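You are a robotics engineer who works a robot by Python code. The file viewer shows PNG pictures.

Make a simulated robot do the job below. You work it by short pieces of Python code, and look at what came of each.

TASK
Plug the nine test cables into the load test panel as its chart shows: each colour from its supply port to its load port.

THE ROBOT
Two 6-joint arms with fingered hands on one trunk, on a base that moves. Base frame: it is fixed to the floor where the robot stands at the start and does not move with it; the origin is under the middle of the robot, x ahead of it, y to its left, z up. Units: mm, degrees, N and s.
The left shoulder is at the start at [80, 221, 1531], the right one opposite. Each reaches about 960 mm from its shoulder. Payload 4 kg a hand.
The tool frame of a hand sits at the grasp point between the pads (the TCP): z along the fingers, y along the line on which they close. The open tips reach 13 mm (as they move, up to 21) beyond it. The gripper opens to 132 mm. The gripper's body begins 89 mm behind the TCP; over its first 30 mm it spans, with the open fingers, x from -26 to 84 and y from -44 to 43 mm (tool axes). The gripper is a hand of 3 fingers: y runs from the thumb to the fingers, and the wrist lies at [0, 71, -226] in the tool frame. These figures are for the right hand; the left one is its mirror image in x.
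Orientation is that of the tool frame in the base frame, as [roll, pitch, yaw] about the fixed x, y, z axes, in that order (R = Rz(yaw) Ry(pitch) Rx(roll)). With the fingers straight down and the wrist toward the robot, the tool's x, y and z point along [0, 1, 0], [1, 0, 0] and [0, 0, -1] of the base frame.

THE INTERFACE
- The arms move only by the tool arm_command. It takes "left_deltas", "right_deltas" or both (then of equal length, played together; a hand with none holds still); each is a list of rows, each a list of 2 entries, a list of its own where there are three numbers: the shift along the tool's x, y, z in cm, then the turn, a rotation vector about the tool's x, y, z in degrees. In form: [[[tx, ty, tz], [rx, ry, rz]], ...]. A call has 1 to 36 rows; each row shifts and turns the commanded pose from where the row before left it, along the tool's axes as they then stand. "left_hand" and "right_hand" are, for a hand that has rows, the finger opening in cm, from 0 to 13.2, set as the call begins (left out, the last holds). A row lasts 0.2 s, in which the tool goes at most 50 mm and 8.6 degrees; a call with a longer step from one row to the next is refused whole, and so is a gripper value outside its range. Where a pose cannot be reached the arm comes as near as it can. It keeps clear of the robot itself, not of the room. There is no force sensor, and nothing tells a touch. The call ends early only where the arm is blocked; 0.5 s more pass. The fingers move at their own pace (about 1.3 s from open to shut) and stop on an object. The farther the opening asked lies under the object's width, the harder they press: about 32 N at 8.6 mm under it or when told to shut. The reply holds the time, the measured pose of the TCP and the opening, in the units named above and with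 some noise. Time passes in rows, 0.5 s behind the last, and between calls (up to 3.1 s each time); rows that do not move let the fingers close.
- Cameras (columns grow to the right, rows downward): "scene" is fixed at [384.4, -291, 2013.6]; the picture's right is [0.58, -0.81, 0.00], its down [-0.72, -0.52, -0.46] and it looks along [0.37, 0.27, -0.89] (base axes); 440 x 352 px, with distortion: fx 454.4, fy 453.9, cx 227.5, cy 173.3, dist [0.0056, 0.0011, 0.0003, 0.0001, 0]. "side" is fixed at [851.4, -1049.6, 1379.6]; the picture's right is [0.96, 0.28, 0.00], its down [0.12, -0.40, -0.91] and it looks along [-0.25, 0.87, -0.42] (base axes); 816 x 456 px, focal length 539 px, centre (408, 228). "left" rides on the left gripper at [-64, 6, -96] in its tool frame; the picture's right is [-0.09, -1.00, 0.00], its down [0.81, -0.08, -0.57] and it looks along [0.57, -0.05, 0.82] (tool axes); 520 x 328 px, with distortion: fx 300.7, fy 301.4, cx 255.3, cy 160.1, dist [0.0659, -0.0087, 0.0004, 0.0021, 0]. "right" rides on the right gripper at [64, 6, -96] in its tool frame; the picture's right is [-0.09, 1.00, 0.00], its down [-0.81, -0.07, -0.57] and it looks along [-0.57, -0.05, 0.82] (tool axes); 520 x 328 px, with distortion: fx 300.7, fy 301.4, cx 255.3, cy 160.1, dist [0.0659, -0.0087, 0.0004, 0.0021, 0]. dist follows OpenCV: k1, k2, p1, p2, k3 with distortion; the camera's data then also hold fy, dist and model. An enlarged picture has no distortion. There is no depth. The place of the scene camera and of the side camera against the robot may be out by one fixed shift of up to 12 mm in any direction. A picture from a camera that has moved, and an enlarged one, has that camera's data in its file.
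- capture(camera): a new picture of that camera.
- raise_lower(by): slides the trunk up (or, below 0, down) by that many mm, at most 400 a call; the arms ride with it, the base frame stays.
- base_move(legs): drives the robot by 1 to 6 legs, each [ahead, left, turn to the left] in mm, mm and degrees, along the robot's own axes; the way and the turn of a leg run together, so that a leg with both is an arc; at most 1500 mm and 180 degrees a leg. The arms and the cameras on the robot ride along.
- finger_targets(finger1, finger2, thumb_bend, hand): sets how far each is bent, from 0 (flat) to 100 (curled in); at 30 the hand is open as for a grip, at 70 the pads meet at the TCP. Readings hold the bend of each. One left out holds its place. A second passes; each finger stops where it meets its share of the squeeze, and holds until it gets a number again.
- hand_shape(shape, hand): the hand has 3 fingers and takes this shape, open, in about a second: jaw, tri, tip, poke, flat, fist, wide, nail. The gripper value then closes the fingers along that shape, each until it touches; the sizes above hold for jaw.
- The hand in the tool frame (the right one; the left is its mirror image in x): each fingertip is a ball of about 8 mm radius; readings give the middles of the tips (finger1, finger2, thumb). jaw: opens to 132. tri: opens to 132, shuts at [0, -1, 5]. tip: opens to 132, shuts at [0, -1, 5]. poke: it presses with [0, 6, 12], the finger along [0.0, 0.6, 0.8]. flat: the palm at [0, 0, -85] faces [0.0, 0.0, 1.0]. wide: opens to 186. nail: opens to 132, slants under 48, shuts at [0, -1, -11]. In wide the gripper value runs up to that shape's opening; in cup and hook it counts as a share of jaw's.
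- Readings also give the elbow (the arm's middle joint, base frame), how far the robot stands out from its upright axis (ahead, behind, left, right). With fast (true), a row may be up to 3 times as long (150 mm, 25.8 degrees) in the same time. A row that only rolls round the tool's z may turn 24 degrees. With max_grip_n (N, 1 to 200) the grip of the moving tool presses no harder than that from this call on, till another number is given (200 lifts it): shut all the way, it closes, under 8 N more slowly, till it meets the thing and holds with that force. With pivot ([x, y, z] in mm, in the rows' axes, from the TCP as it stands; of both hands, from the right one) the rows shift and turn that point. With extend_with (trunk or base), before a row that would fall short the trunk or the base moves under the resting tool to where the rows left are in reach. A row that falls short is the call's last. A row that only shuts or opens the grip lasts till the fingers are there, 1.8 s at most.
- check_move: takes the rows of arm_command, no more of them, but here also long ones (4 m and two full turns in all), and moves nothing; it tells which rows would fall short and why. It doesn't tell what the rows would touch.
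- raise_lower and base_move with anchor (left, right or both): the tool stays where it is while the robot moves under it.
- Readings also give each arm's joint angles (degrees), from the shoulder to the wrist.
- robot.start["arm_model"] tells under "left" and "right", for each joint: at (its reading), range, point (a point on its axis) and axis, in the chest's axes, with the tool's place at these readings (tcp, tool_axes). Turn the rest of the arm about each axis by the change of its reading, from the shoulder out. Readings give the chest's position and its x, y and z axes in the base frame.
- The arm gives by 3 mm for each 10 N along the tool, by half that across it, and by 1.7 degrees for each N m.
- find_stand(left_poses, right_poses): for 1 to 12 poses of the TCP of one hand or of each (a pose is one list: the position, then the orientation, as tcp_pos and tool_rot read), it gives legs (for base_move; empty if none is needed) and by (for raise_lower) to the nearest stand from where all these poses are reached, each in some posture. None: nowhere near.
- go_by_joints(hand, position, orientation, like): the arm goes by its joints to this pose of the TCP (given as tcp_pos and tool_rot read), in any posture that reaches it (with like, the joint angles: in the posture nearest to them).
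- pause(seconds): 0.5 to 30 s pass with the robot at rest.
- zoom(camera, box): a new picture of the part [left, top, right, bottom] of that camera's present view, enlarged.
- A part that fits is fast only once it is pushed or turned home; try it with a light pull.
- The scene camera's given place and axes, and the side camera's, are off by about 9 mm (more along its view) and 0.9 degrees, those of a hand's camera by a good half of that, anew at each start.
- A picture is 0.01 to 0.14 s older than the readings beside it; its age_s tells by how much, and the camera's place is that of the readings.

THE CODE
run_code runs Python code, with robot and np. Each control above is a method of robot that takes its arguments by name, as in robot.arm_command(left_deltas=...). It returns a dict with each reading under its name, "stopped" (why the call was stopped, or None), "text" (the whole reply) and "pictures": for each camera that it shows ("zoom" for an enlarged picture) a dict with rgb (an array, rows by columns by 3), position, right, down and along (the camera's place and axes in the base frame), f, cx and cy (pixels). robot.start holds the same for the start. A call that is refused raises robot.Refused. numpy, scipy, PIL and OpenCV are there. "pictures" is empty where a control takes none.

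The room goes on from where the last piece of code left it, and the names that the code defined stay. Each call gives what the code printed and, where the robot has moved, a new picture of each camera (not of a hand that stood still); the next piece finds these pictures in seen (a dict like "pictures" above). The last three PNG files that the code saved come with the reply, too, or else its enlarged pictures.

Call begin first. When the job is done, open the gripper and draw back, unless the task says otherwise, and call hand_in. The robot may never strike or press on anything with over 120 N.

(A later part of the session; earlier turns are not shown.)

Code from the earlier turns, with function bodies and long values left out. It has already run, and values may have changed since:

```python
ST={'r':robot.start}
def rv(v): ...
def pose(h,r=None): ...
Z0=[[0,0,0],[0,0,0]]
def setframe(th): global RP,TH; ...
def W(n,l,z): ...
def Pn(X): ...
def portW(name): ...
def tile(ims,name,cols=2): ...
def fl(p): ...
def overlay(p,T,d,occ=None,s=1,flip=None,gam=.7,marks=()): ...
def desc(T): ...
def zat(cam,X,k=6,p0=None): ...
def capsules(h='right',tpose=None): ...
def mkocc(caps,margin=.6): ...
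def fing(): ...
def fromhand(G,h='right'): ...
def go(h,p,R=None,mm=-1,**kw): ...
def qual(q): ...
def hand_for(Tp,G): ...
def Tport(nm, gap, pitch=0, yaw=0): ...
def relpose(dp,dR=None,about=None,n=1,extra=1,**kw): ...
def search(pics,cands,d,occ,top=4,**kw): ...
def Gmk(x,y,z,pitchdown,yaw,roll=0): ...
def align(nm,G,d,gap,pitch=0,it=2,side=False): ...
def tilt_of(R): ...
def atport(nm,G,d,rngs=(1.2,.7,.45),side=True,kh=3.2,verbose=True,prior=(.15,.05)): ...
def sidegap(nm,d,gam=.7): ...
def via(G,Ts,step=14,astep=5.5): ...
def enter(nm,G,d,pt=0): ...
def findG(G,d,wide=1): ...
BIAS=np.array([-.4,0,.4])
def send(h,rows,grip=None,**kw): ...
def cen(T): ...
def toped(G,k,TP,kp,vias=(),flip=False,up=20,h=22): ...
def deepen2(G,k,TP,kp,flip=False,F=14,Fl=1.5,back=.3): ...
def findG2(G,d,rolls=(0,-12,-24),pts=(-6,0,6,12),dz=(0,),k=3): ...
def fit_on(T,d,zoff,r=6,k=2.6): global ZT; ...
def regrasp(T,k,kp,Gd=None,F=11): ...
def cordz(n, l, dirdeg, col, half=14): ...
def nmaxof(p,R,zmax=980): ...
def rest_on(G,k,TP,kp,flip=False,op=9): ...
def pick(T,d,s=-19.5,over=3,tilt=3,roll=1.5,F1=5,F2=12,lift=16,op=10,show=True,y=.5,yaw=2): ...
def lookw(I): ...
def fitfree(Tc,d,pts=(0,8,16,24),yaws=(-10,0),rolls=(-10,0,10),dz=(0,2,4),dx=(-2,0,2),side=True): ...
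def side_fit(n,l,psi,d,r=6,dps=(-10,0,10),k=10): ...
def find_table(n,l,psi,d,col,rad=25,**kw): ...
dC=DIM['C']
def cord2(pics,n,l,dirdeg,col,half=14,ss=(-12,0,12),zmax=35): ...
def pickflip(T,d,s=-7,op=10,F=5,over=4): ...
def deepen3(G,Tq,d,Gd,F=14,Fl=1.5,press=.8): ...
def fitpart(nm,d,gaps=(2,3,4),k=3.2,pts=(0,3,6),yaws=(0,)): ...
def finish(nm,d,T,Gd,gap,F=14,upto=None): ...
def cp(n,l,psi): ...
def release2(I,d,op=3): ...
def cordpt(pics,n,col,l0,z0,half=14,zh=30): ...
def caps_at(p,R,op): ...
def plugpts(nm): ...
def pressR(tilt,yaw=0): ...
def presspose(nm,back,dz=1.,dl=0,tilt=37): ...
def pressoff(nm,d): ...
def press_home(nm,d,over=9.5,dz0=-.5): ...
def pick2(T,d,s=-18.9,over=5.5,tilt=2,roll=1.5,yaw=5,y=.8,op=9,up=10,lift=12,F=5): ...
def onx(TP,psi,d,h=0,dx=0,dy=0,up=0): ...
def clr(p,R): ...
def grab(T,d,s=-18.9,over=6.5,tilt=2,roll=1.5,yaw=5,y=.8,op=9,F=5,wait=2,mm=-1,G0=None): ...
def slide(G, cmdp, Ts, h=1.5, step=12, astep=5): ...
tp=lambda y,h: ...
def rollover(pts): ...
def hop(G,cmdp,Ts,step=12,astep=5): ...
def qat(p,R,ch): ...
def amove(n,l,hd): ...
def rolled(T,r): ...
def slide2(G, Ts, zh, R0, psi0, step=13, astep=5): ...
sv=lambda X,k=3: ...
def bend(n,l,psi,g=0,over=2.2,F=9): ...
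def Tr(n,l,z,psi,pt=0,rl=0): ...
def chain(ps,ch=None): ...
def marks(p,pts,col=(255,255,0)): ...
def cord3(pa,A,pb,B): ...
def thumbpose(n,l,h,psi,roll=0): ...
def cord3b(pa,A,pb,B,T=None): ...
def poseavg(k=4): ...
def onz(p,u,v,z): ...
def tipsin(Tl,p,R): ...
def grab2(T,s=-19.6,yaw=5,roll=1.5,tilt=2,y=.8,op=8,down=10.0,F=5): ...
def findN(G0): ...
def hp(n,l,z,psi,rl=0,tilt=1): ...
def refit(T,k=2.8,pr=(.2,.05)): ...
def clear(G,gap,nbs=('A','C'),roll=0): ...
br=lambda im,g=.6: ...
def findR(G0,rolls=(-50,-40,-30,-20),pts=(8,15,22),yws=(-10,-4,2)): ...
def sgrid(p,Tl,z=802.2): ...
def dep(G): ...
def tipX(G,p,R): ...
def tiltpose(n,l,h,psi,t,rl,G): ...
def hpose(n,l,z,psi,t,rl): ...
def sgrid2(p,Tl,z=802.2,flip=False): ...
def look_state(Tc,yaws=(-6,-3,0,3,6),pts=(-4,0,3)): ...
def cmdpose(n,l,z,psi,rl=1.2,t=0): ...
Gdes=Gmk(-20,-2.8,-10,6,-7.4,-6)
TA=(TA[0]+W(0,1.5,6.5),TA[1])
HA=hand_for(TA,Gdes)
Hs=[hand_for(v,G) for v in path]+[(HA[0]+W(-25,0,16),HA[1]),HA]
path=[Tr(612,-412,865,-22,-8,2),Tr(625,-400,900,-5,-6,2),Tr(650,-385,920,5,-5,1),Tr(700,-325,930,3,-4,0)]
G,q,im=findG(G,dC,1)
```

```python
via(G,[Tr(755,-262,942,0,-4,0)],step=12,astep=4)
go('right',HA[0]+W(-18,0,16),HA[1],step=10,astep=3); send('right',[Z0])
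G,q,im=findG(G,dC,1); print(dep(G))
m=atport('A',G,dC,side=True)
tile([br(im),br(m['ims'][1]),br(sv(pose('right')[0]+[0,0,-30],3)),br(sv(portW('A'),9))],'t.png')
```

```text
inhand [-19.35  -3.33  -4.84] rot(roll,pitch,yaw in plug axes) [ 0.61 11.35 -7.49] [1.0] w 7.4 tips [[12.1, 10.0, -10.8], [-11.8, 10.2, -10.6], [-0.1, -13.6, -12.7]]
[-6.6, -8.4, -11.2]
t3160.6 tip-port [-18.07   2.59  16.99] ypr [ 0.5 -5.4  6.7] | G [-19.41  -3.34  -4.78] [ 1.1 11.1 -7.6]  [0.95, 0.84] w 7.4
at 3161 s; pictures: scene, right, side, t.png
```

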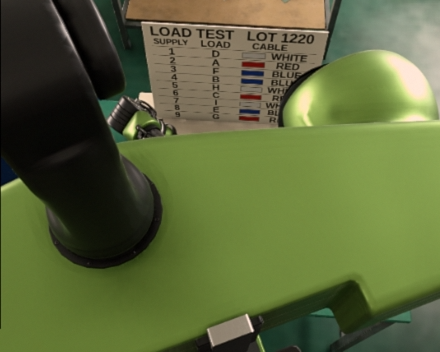

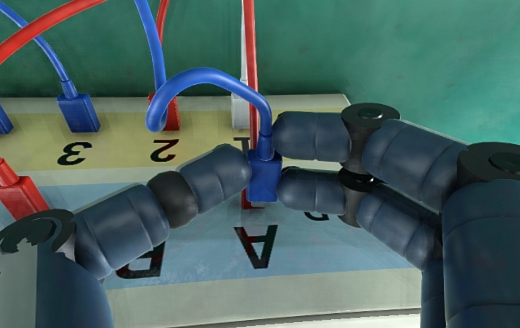

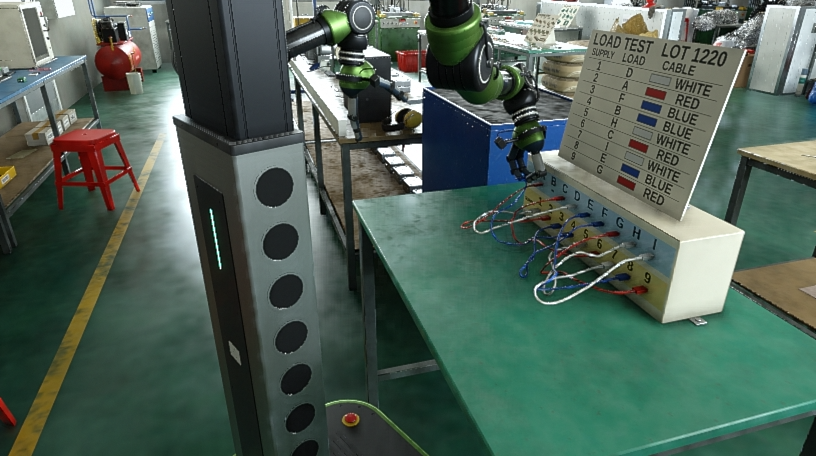

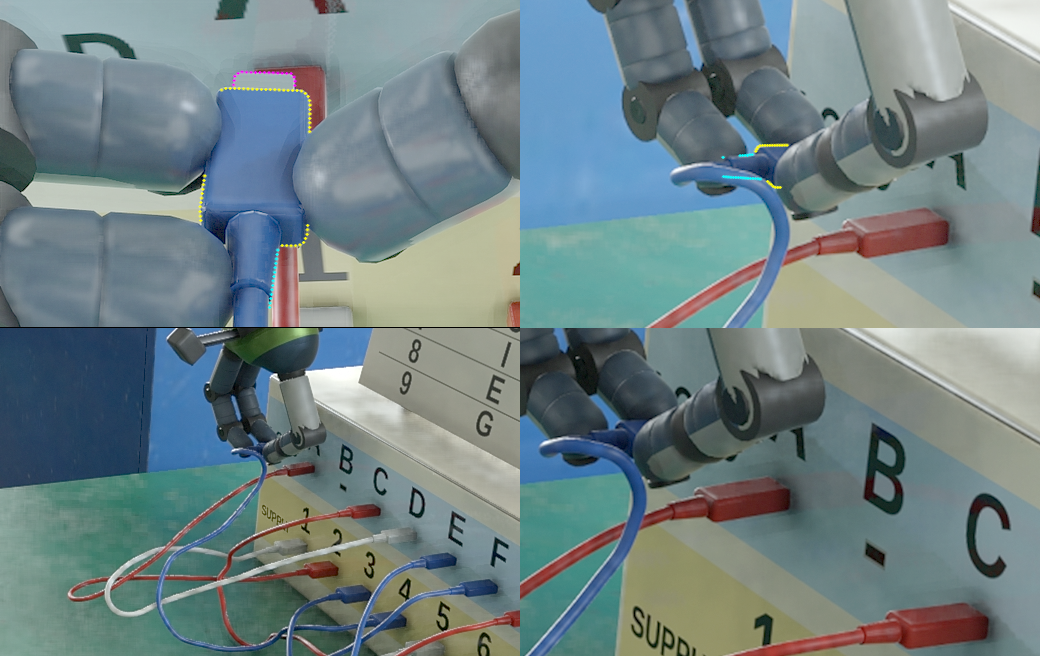

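```python
def lookA(k=4):
    TAp=Tport('A',-.5); oc=mkocc(capsules()); T=fromhand(G)
    pc=zat('right',portW('A')+W(-10,0,4),k); ps=zat('side',portW('A')+W(-18,0,5),14)
    none=lambda p,X: np.zeros(len(X),bool)
    return [br(overlay(pc,TAp,dC,oc)),br(overlay(ps,TAp,dC,oc)[64:392,148:668]),br(overlay(ps,T,dC,oc)[64:392,148:668])]
tile(lookA(),'t.png'); print(Pn(pose('right')[0]),Pn(HA[0]))
```

```text
[ 792.86 -228.55  926.2 ] [ 809.07 -229.59  909.67]
at 3161 s; pictures: t.png
```

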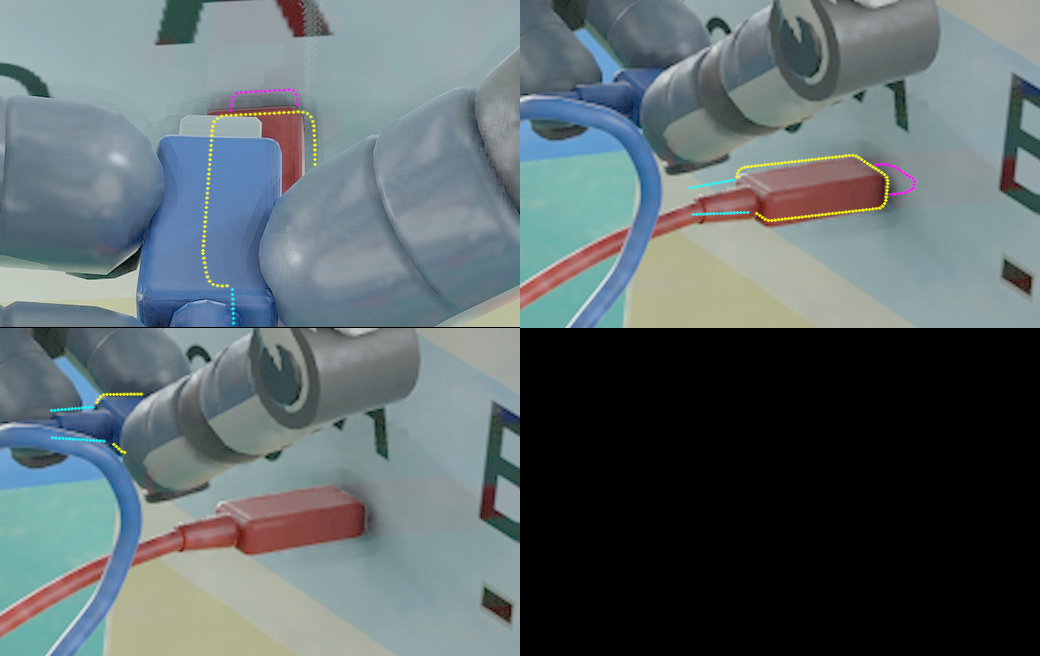

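```python
relpose(W(13,0,-3),n=3,extra=0); relpose(W(1.5,0,-4.5),n=2,extra=1)
m=atport('A',G,dC,side=True); G=m['G']; print(dep(G))
tile(lookA()+[br(m['ims'][0])],'t.png'); print(Pn(pose('right')[0]),Pn(HA[0]))
```

```text
t3162.9 tip-port [-4.56  2.73 10.17] ypr [ 0.9 -5.7  6.9] | G [-18.97  -3.26  -5.21] [ 1.3 11.5 -7.3]  [0.95, 0.42] w 7.4
[-7.0, -8.7, -11.6]
[ 806.45 -228.36  918.7 ] [ 809.07 -229.59  909.67]
at 3163 s; pictures: scene, right, side, t.png
```

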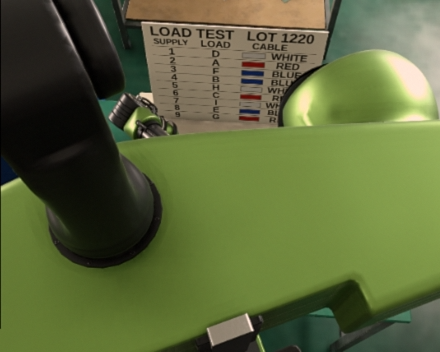

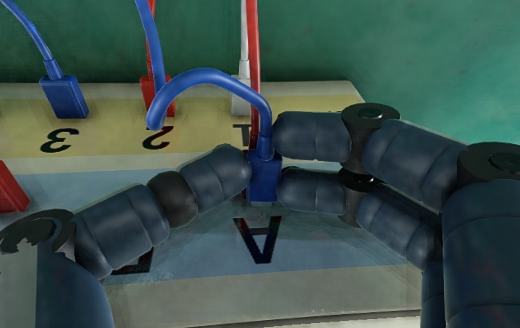

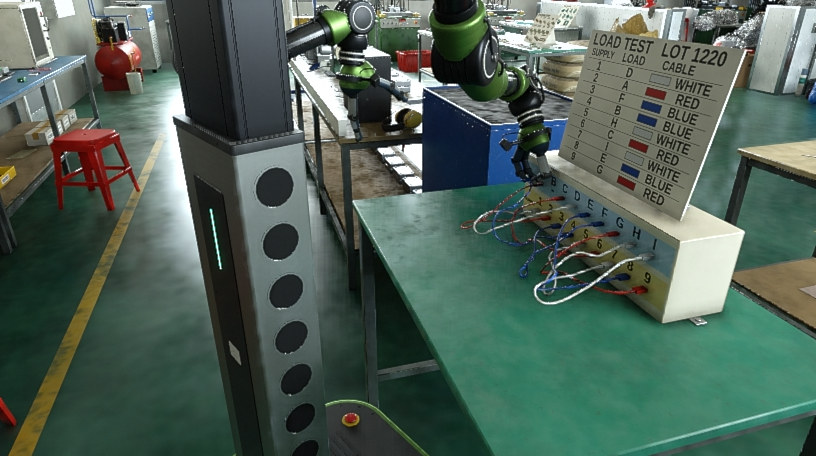

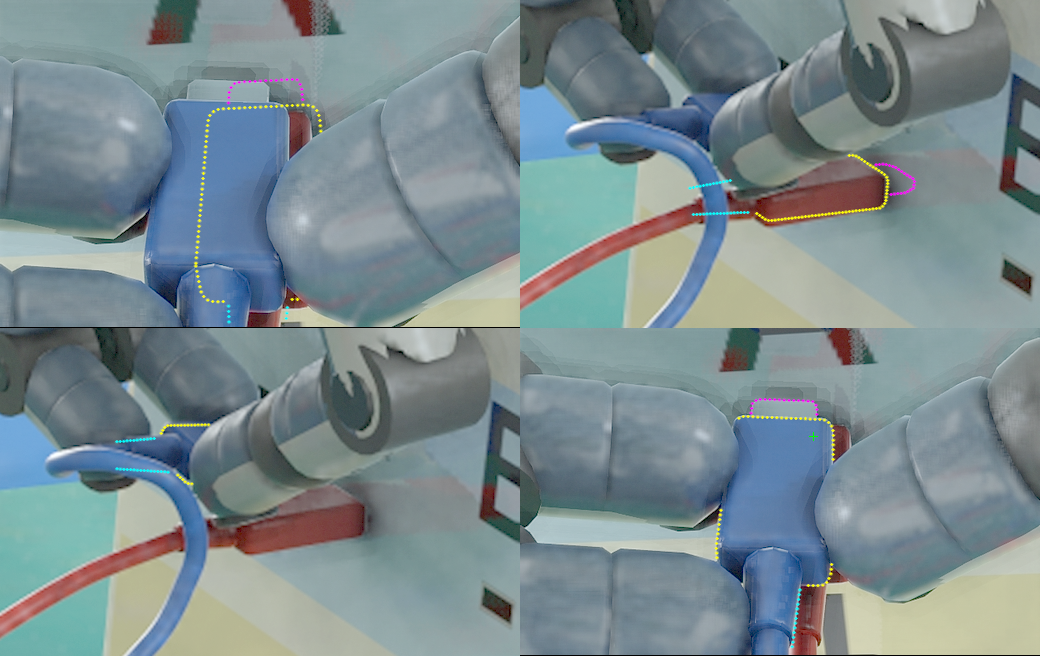

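```python
relpose(W(2,0,-3.8),n=2,extra=1)
send('right',[Z0]*2,grip=0,max_grip_n=2)
m=atport('A',G,dC,side=False); G=m['G']; print(dep(G),Pn(pose('right')[0]),fing())
relpose(W(0,0,-2),n=3,extra=2)
G,q,im=findG(G,dC,1); print(dep(G),Pn(pose('right')[0]))
tile(lookA()+[br(im)],'t.png')
```

```text
t3164.7 tip-port [-4.22  1.29  5.32] ypr [ 0.6 -6.3  6.1] | G [-18.92  -3.37  -5.35] [ 0.6 12.  -7.6]  [0.86] w 8.3
[-7.1, -9.0, -12.0] [ 806.95 -229.62  913.9 ] w 8.3 tips [[12.9, 11.2, -11.1], [-11.8, 10.2, -10.6], [-0.1, -13.6, -12.7]]
inhand [-19.21  -3.65  -6.19] rot(roll,pitch,yaw in plug axes) [-2.08  9.94 -7.29] [0.94] w 8.7 tips [[12.9, 11.2, -11.1], [-11.8, 10.2, -10.6], [-0.1, -13.6, -12.7]]
[-7.4, -9.5, -11.6] [ 806.43 -228.58  912.9 ]
at 3166 s; pictures: scene, right, side, t.png
```

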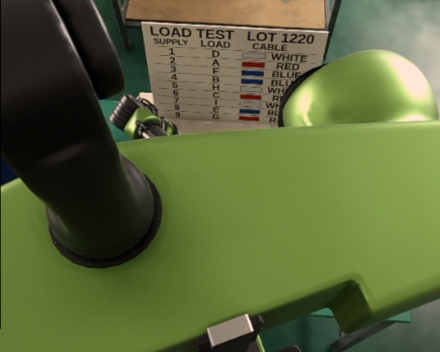

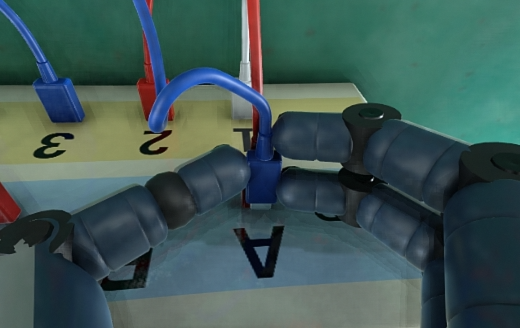

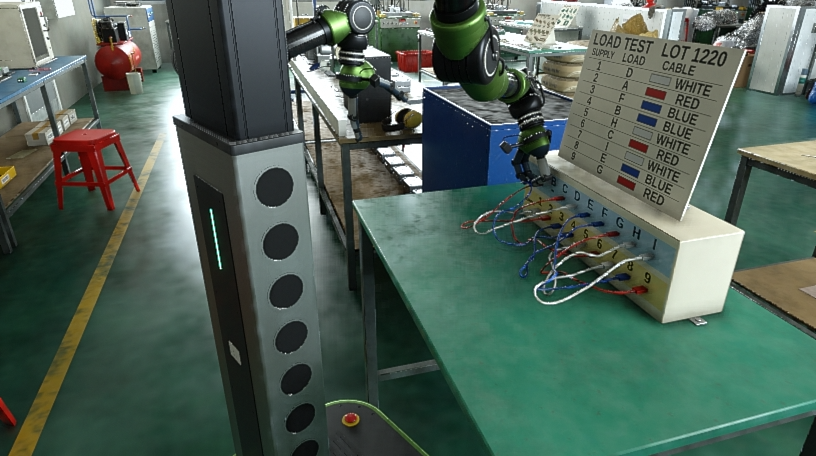

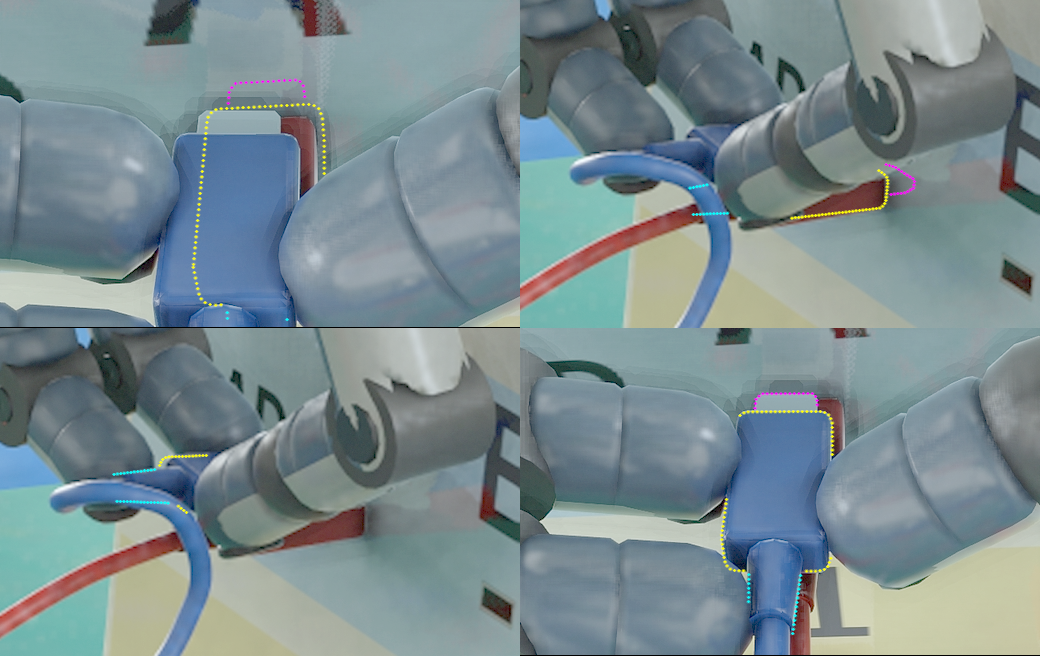

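```python
relpose(W(0,0,-2),n=3,extra=3)
G,q,im=findG(G,dC,1); print(dep(G),Pn(pose('right')[0]))
tile(lookA()+[br(im)],'t.png')
```

```text
inhand [-19.78  -4.02  -7.84] rot(roll,pitch,yaw in plug axes) [-6.45  3.25 -7.88] [0.93] w 9.1 tips [[12.9, 11.2, -11.1], [-11.8, 10.2, -10.6], [-0.4, -14.3, -12.6]]
[-7.6, -9.4, -9.2] [ 808.82 -227.97  911.  ]
at 3167 s; pictures: scene, side, t.png
```

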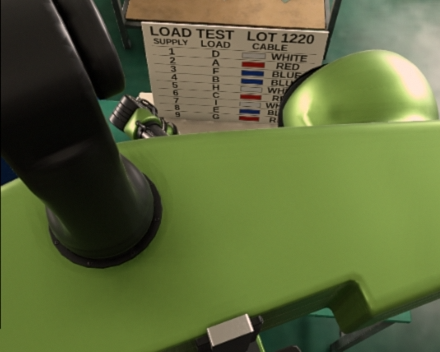

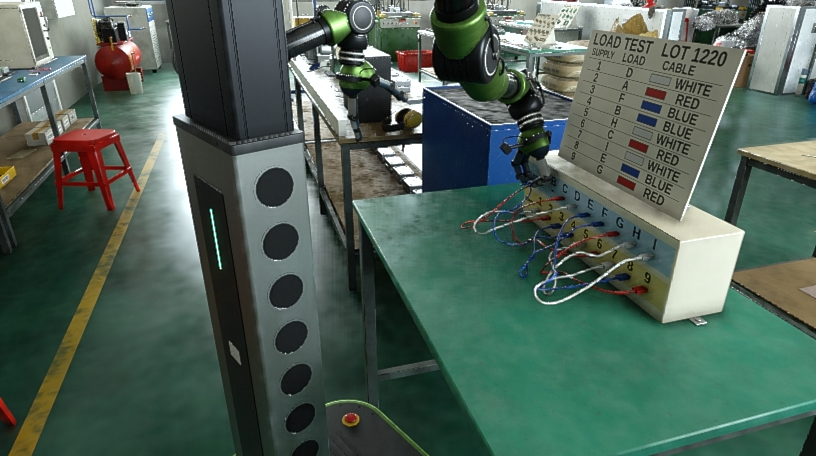

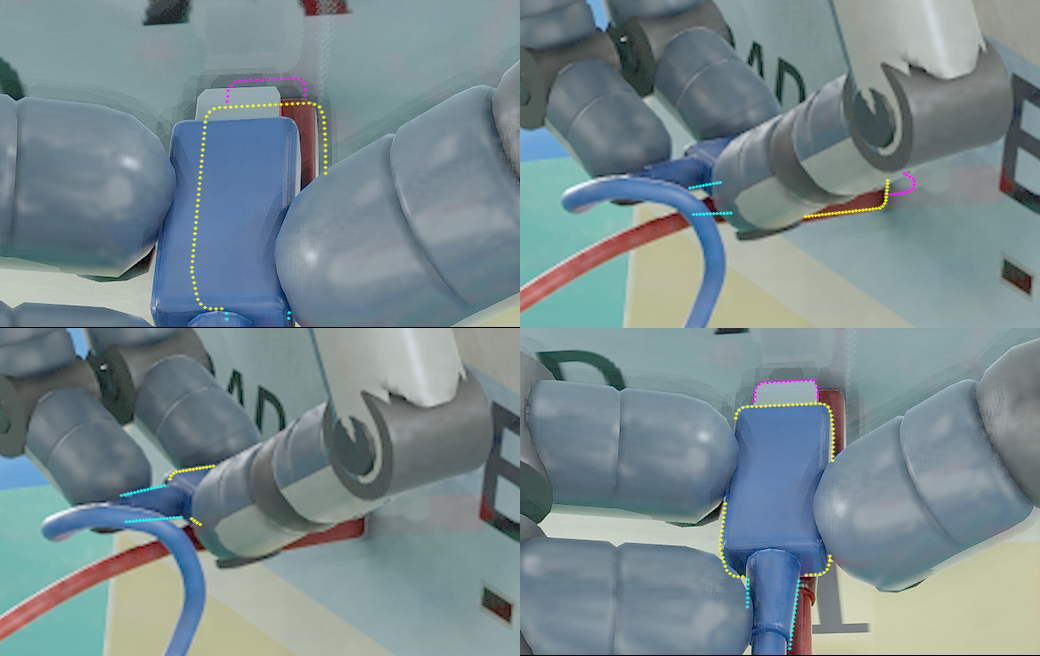

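```python
send('right',[Z0]*2,grip=0,max_grip_n=1.2)
relpose(W(0,0,-1.5),n=3,extra=3)
G,q,im=findG(G,dC,1); print(dep(G),Pn(pose('right')[0]))
tile(lookA()+[br(im)],'t.png')
```

```text
inhand [-20.03  -3.67  -8.61] rot(roll,pitch,yaw in plug axes) [-6.8  -0.41 -7.38] [1.0] w 8.4 tips [[11.8, 10.6, -10.7], [-11.7, 11.4, -9.8], [0.0, -13.7, -11.6]]
[-7.8, -9.0, -7.9] [ 808.6  -229.83  908.2 ]
at 3169 s; pictures: scene, side, t.png
```

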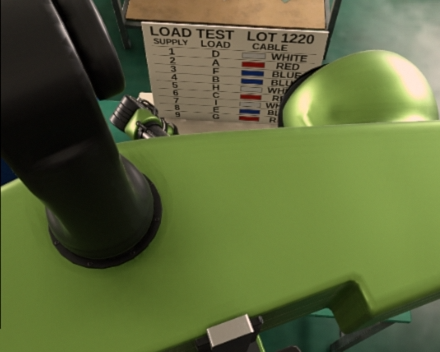

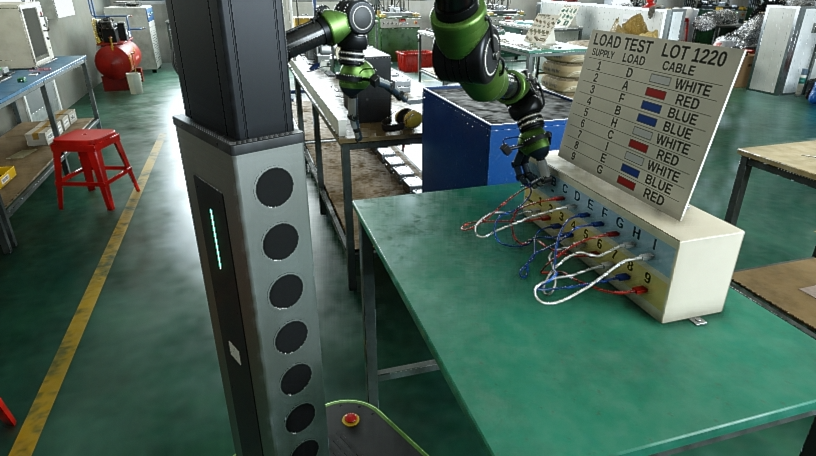

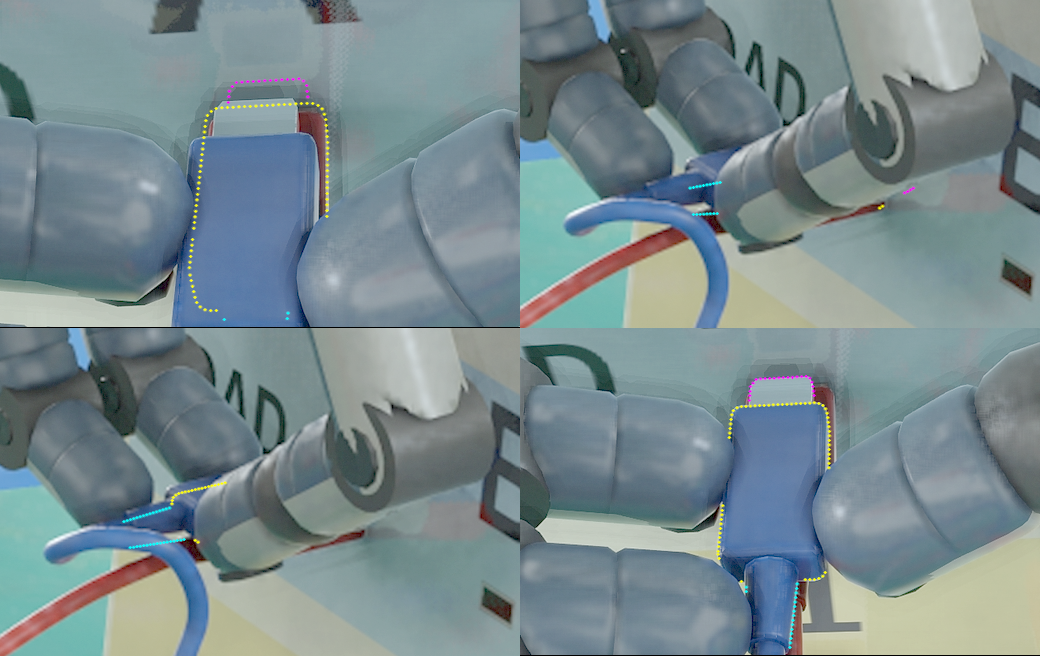

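```python
Tn=fromhand(G); ab=Tn[0]+Tn[1]@[-10,0,0]
relpose(W(0,0,-1.2),RP@rv([0,-3,0])@RP.T,ab,n=3,extra=3)
G,q,im=findG(G,dC,1); print(dep(G),Pn(pose('right')[0]),tilt_of(pose('right')[1]),desc(fromhand(G)))
tile(lookA()+[br(im)],'t.png')
```

```text
inhand [-19.76  -3.84  -8.39] rot(roll,pitch,yaw in plug axes) [-7.09  0.91 -7.79] [1.0] w 8.4 tips [[11.8, 10.6, -10.7], [-11.7, 11.4, -9.8], [0.0, -13.7, -11.6]]
[-7.7, -9.3, -8.4] [ 808.95 -229.46  908.4 ] 8.713788088382344 pos [ 827.55 -231.83  919.53] yaw -0.9 pitch(up+) 8.2 roll -0.7
at 3170 s; pictures: scene, side, t.png
```

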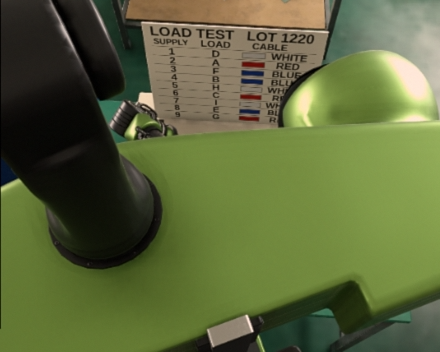

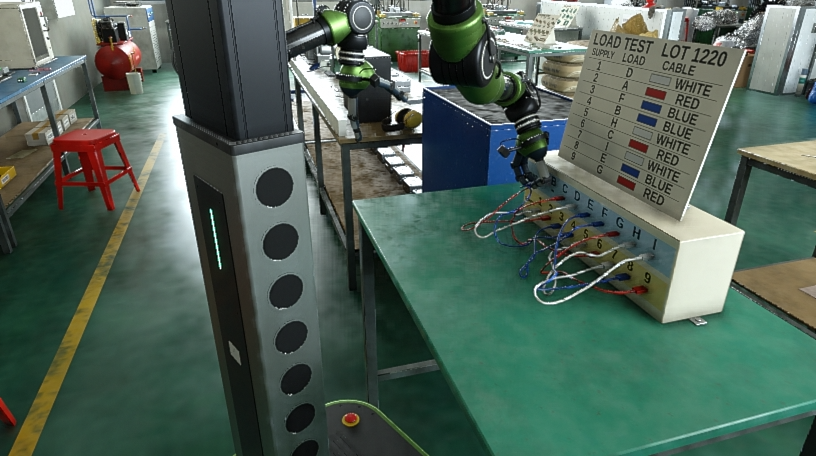

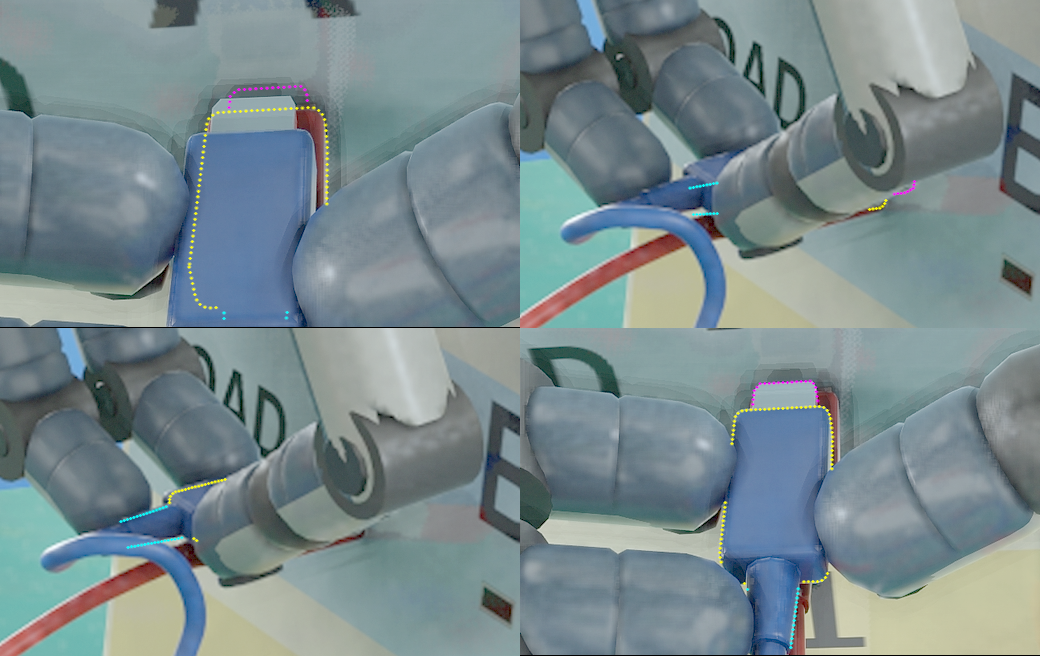

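```python
send('right',[Z0]*2,grip=9.2,max_grip_n=200); print(fing())
G,q,im0=findG(G,dC,1); print(dep(G))
send('right',[Z0]*2,grip=0,max_grip_n=2)
G,q,im=findG(G,dC,1); print(dep(G),Pn(pose('right')[0]),tilt_of(pose('right')[1]),desc(fromhand(G)))
tile(lookA()[:2]+[br(im0),br(im)],'t.png')
```

```text
w 9.4 tips [[12.1, 13.4, -11.1], [-11.7, 12.6, -10.1], [0.0, -13.7, -11.6]]
inhand [-19.79  -2.93  -8.67] rot(roll,pitch,yaw in plug axes) [-7.64  1.16 -8.67] [0.95] w 9.4 tips [[12.1, 13.4, -11.1], [-11.7, 12.6, -10.1], [0.0, -13.7, -11.6]]
[-8.0, -9.7, -8.7]
inhand [-19.85  -3.23  -8.58] rot(roll,pitch,yaw in plug axes) [-7.2   1.27 -6.65] [0.89] w 6.1 tips [[11.9, 10.7, -9.9], [-12.1, 10.7, -9.8], [-0.1, -14.9, -11.0]]
[-8.0, -9.6, -8.8] [ 809.29 -229.67  908.2 ] 8.713788088382344 pos [ 827.87 -231.45  919.58] yaw 0.2 pitch(up+) 7.9 roll -1.0
at 3172 s; pictures: scene, side, t.png
```

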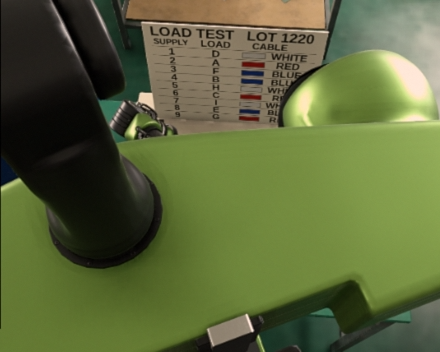

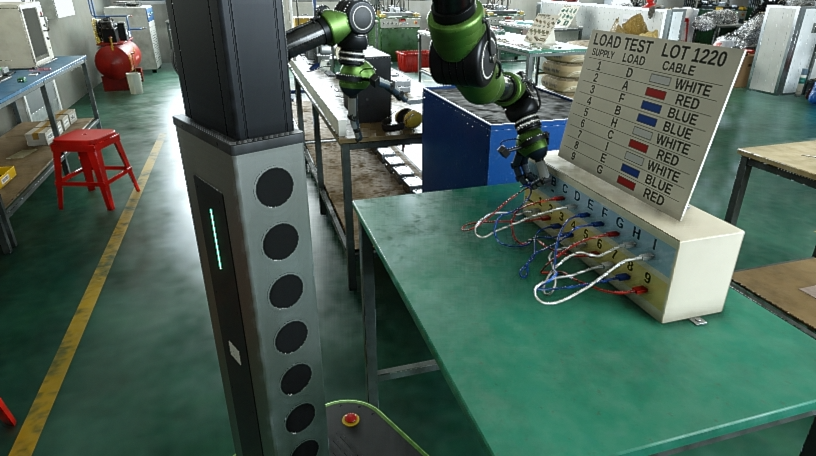

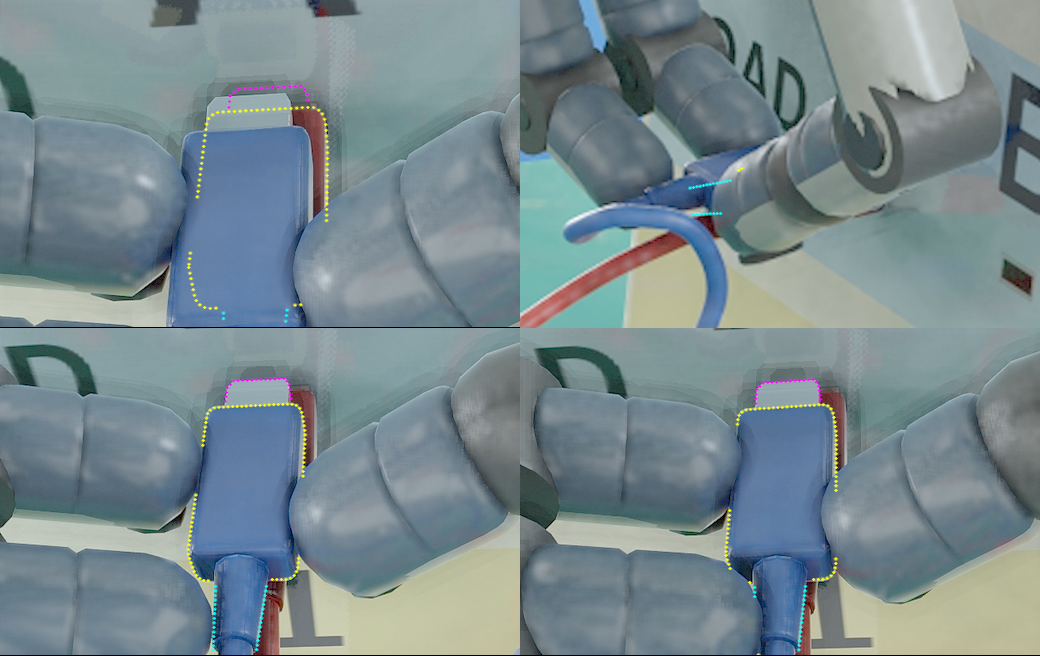

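```python
send('right',[Z0]*2,grip=0,max_grip_n=3)
relpose(W(-.5,0,5),n=4,extra=0); relpose(W(-6,0,9),n=3,extra=1)
G,q,im=findG(G,dC,1); print(dep(G),Pn(pose('right')[0]),tilt_of(pose('right')[1]),desc(fromhand(G)))
def tipsG(G): return [(G[1].T@(np.array(t)-G[0])).round(1) for t in ST['r']['right_fingertips']]
print(tipsG(G))
tile(lookA()+[br(im)],'t.png')
```

```text
inhand [-19.61  -3.26  -8.34] rot(roll,pitch,yaw in plug axes) [-8.19  2.35 -7.37] [0.98] w 6.1 tips [[12.4, 10.5, -11.3], [-12.1, 10.7, -9.8], [0.4, -12.5, -11.9]]
[-7.8, -9.8, -9.1] [ 803.26 -228.36  919.9 ] 8.713788088382344 pos [ 821.64 -230.17  931.  ] yaw -0.5 pitch(up+) 6.8 roll -2.0
[array([-33.6,   9.1,   3.3]), array([-9.3, 12.6,  3. ]), array([-18.7, -12.1,   1.2])]
at 3175 s; pictures: scene, right, side, t.png
```

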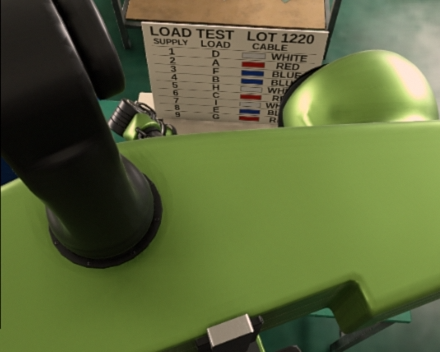

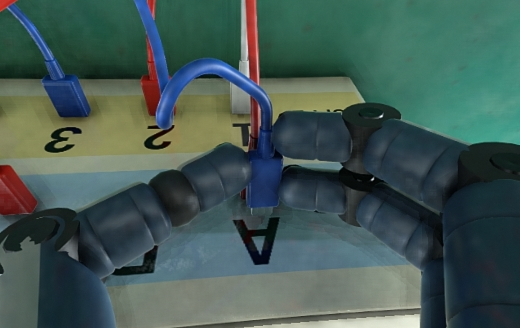

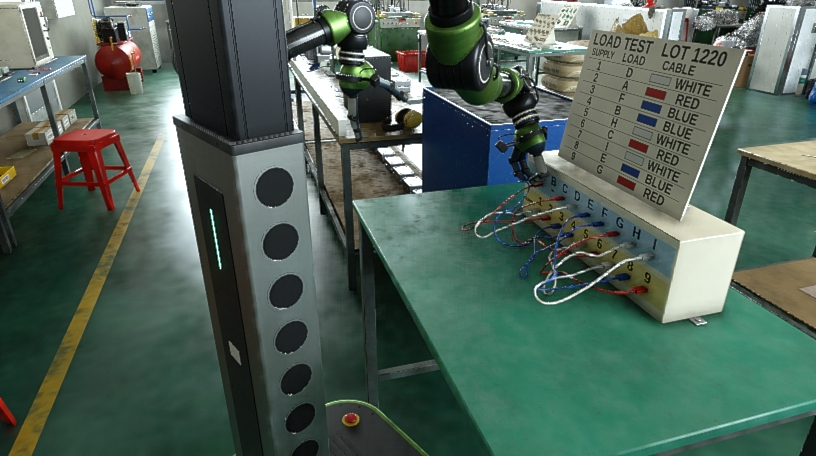

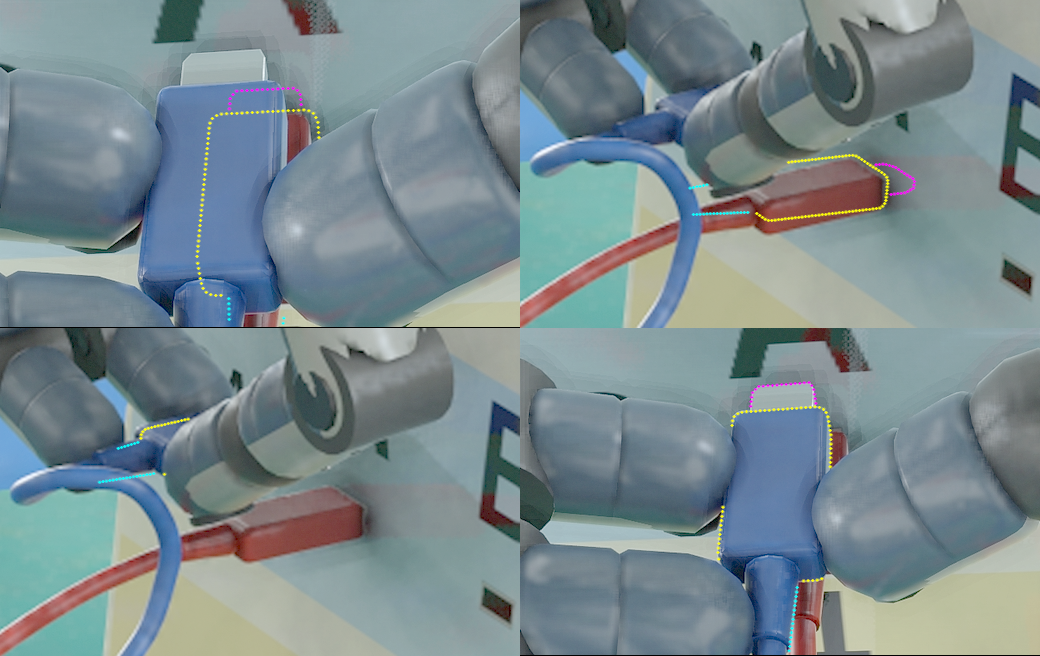

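```python
g,im=sidegap('A',dC); print('A',g)
g2,im2=sidegap('C',dC); print('C',g2)
p0,R0=pose('right'); print([(r_,clear(G,0,roll=r_),clear(G,5,roll=r_)) for r_ in (0,)])
tile([br(im),br(im2)],'t.png')
```

```text
A side gap 0.12 dz -0.55 9] yaw 0.3 pitch(up+) 4.9 roll -0.2 [0.92]
A 0.11593109514876687
C side gap -0.94 dz -0.13 ] yaw -0.5 pitch(up+) 0.5 roll -0.1 [1.0]
C -0.938037405021646
[(0, {'A': np.float64(4.5), 'C': np.float64(5.9)}, {'A': np.float64(4.6), 'C': np.float64(6.0)})]
at 3175 s; pictures: t.png
```

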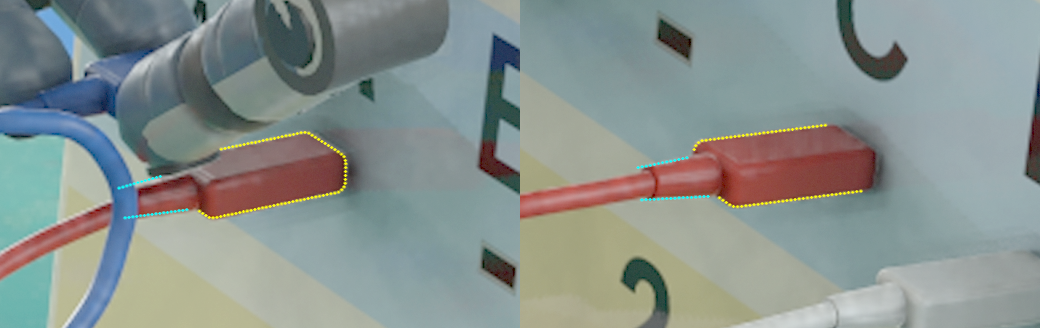

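```python
via(G,[Tr(806,-245,934,0,4,-1),Tr(800,-280,926,0,2,0)],step=10,astep=3)
go('right',*hand_for(Tport('B',28,1.5),G),step=8,astep=3); send('right',[Z0])
G,q,im=findG(G,dC,1); print(dep(G),tipsG(G))
m=align('B',G,dC,dC['T']+11,pitch=1.5,it=1,side=True); G=m['G']
tile([br(im)]+[br(x) for x in m['ims']]+[br(sv(pose('right')[0]+[0,0,-30],3))],'t.png')
print(BIAS)
```

```text
inhand [-19.78  -3.25  -8.12] rot(roll,pitch,yaw in plug axes) [-7.73  2.1  -7.41] [0.97] w 6.0 tips [[12.4, 10.5, -11.3], [-12.1, 10.7, -9.8], [0.4, -12.5, -11.9]]
[-7.6, -9.4, -8.8] [array([-33.8,   9. ,   3.5]), array([-9.5, 12.5,  3.2]), array([-18.9, -12.1,   1.6])]
t3178.4 tip-port [-20.37  -0.59   0.75] ypr [-0.   1.1  0.9] | G [-19.39  -3.21  -8.53] [-7.4  2.4 -7.3] B [0.97, 0.35] w 6.0
t3179.2 tip-port [-11.78   0.63  -0.02] ypr [-0.1  1.4 -0.1] | G [-19.55  -3.24  -8.3 ] [-7.4  2.7 -7.4] B [0.86, 0.69] w 6.0
[-0.4  0.   0.4]
at 3179 s; pictures: scene, right, side, t.png
```

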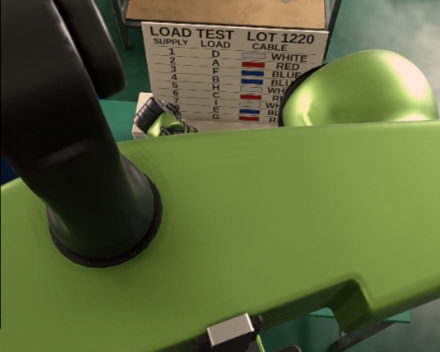

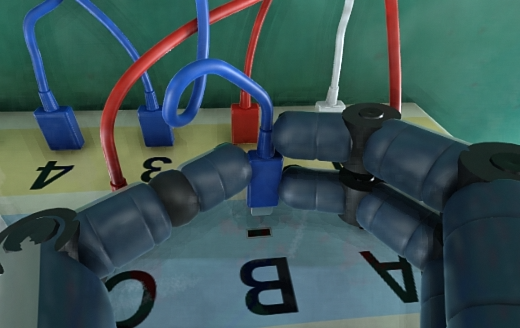

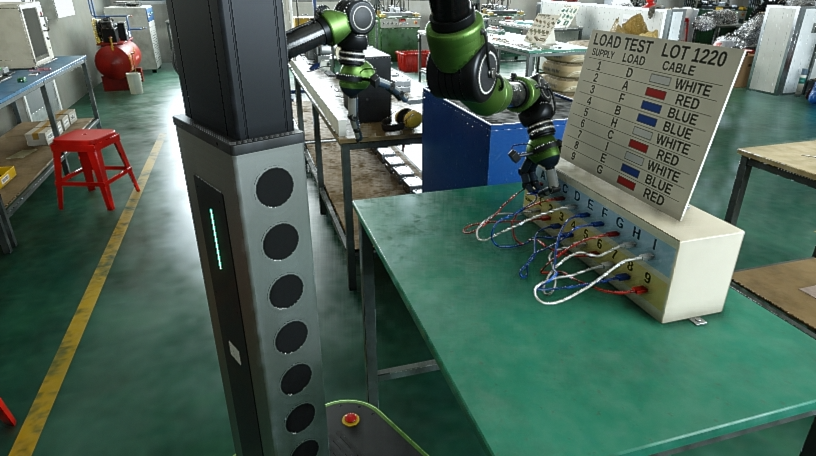

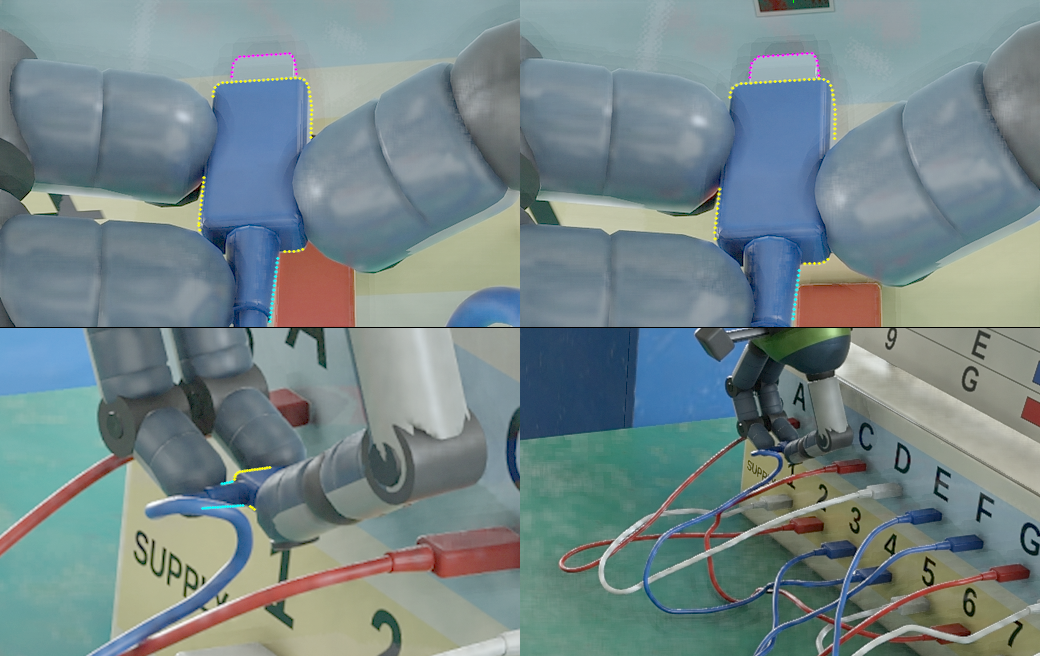

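```python
send('right',[Z0]*3,grip=0,max_grip_n=7)
G,q,im=findG(G,dC,1); print(dep(G),tipsG(G))
I=enter('B',G,dC,pt=1.5)
print(dep(I.G),tipsG(I.G),I.cmd)
ps=zat('side',portW('B')+W(-18,0,0),14)
tile([br(I.ims[-1]),br(overlay(ps,I.m['T'],dC,mkocc(capsules()))[64:392,148:668]),br(fl(zat('right',portW('B')+W(-3,0,0),6)))],'t.png')
```

```text
inhand [-19.96  -3.01  -8.68] rot(roll,pitch,yaw in plug axes) [-7.77  1.65 -7.4 ] [0.86] w 6.0 tips [[11.8, 10.0, -11.0], [-12.0, 11.3, -11.7], [0.4, -12.5, -11.9]]
[-8.0, -9.9, -9.1] [array([-33.2,   8.5,   2.8]), array([-9.8, 12.6,  4.6]), array([-19. , -12.3,   1.2])]
t3179.9 tip-port [-11.22   0.29   0.61] ypr [-0.2  2.3 -0.4] | G [-19.9   -3.04  -8.77] [-7.7  1.7 -7.4] B [0.91] w 6.0
t3180.6 tip-port [-10.81  -0.02   0.66] ypr [ 0.2  1.3 -0.1] | G [-19.91  -3.04  -8.76] [-7.8  1.7 -7.5] B [0.91] w 6.0
c-11.2 tip [-10.8  -0.    0.7] ypr [ 0.  1. -0.] sh 5.78 G [-19.9  -3.   -8.8] [-8.  2. -7.] 0.91 B
c-7.9 tip [-7.3 -0.5 -1.1] ypr [ 0.  1. -0.] sh 5.82 G [-19.8  -3.   -8.9] [-8.  2. -7.] 0.89 B
c-5.4 tip [-4.9  0.2 -0.6] ypr [ 0.  1. -0.] sh 5.82 G [-19.9  -3.   -8.8] [-8.  2. -7.] 0.92 B
c-3.2 tip [-3.4 -0.1  0.3] ypr [-0.  3. -1.] sh 5.62 G [-20.1  -3.   -8.6] [-9.  0. -8.] 0.95 B'
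tilt 2.5 need 5.3
[-7.7, -9.4, -8.2] [array([-33.4,   8.2,   3.8]), array([-10. ,  12.5,   5. ]), array([-19.1, -12.5,   1.5])] [-3.19 -0.02  0.16]
at 3183 s; pictures: scene, right, side, t.png
```

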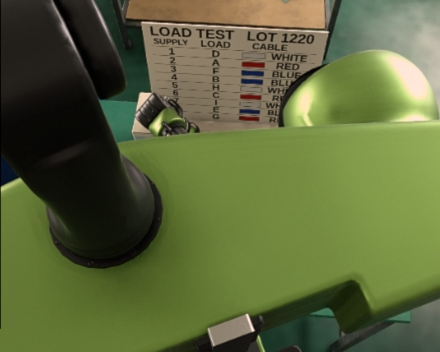

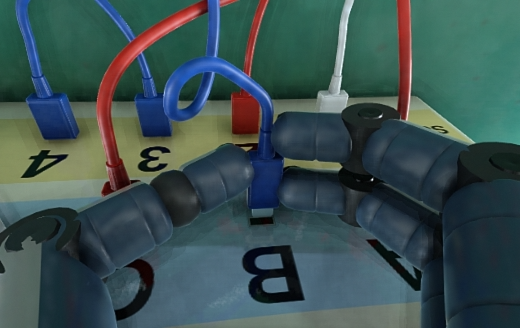

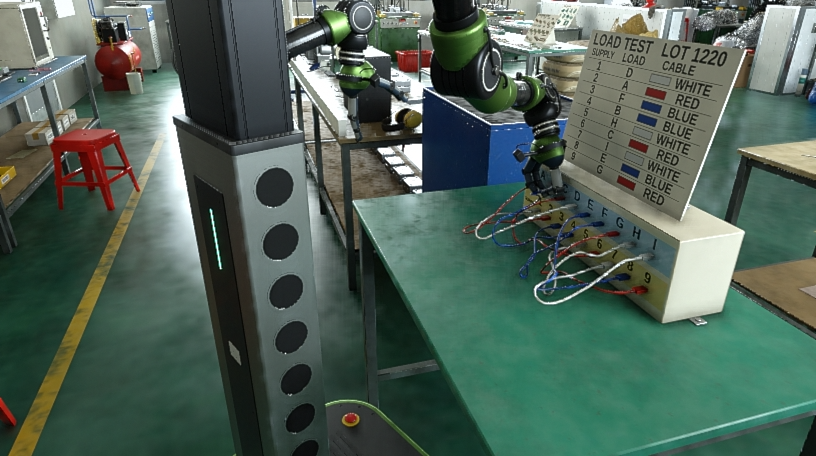

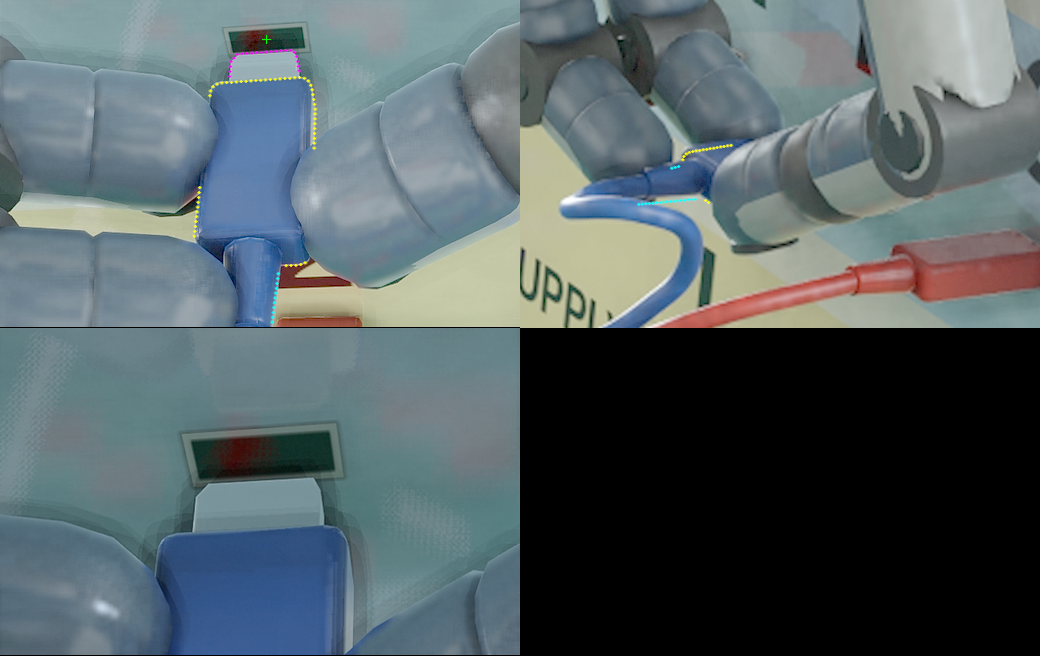

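```python
Tm=I.m['T']; X=Tm[0]+Tm[1]@[-26,0,0]
ps=zat('side',X,22); oc=mkocc(capsules())
p_,R_=pose('right'); G2=Gmk(-19.9,-3.02,-8.8,1.8,-7.4,-7.8)
T2=(Tm[0]+Tm[1]@np.zeros(3),Tm[1]@I.G[1].T@G2[1])
print(desc(Tm),desc(T2))
a=[br(overlay(ps,T_,dC,oc)[64:392,148:668],.7) for T_ in (Tm,T2)]
T3,_,q=search([ps],[(T2[0]+[0,0,dz],T2[1]) for dz in (-.5,0,.5,1,1.5)],dC,oc,top=3,prior=(.1,.4)); print(desc(T3),qual(q))
tile(a+[br(ps['rgb'][64:392,148:668],.55),br(overlay(ps,T3,dC,oc)[64:392,148:668],.7)],'t.png')
```

```text
pos [ 826.33 -282.59  914.95] yaw -0.1 pitch(up+) 2.7 roll -0.8 pos [ 826.33 -282.59  914.95] yaw 0.2 pitch(up+) 1.2 roll -0.1
pos [ 826.16 -282.71  915.66] yaw 0.3 pitch(up+) 1.4 roll -0.0 [0.8]
at 3183 s; pictures: t.png
```

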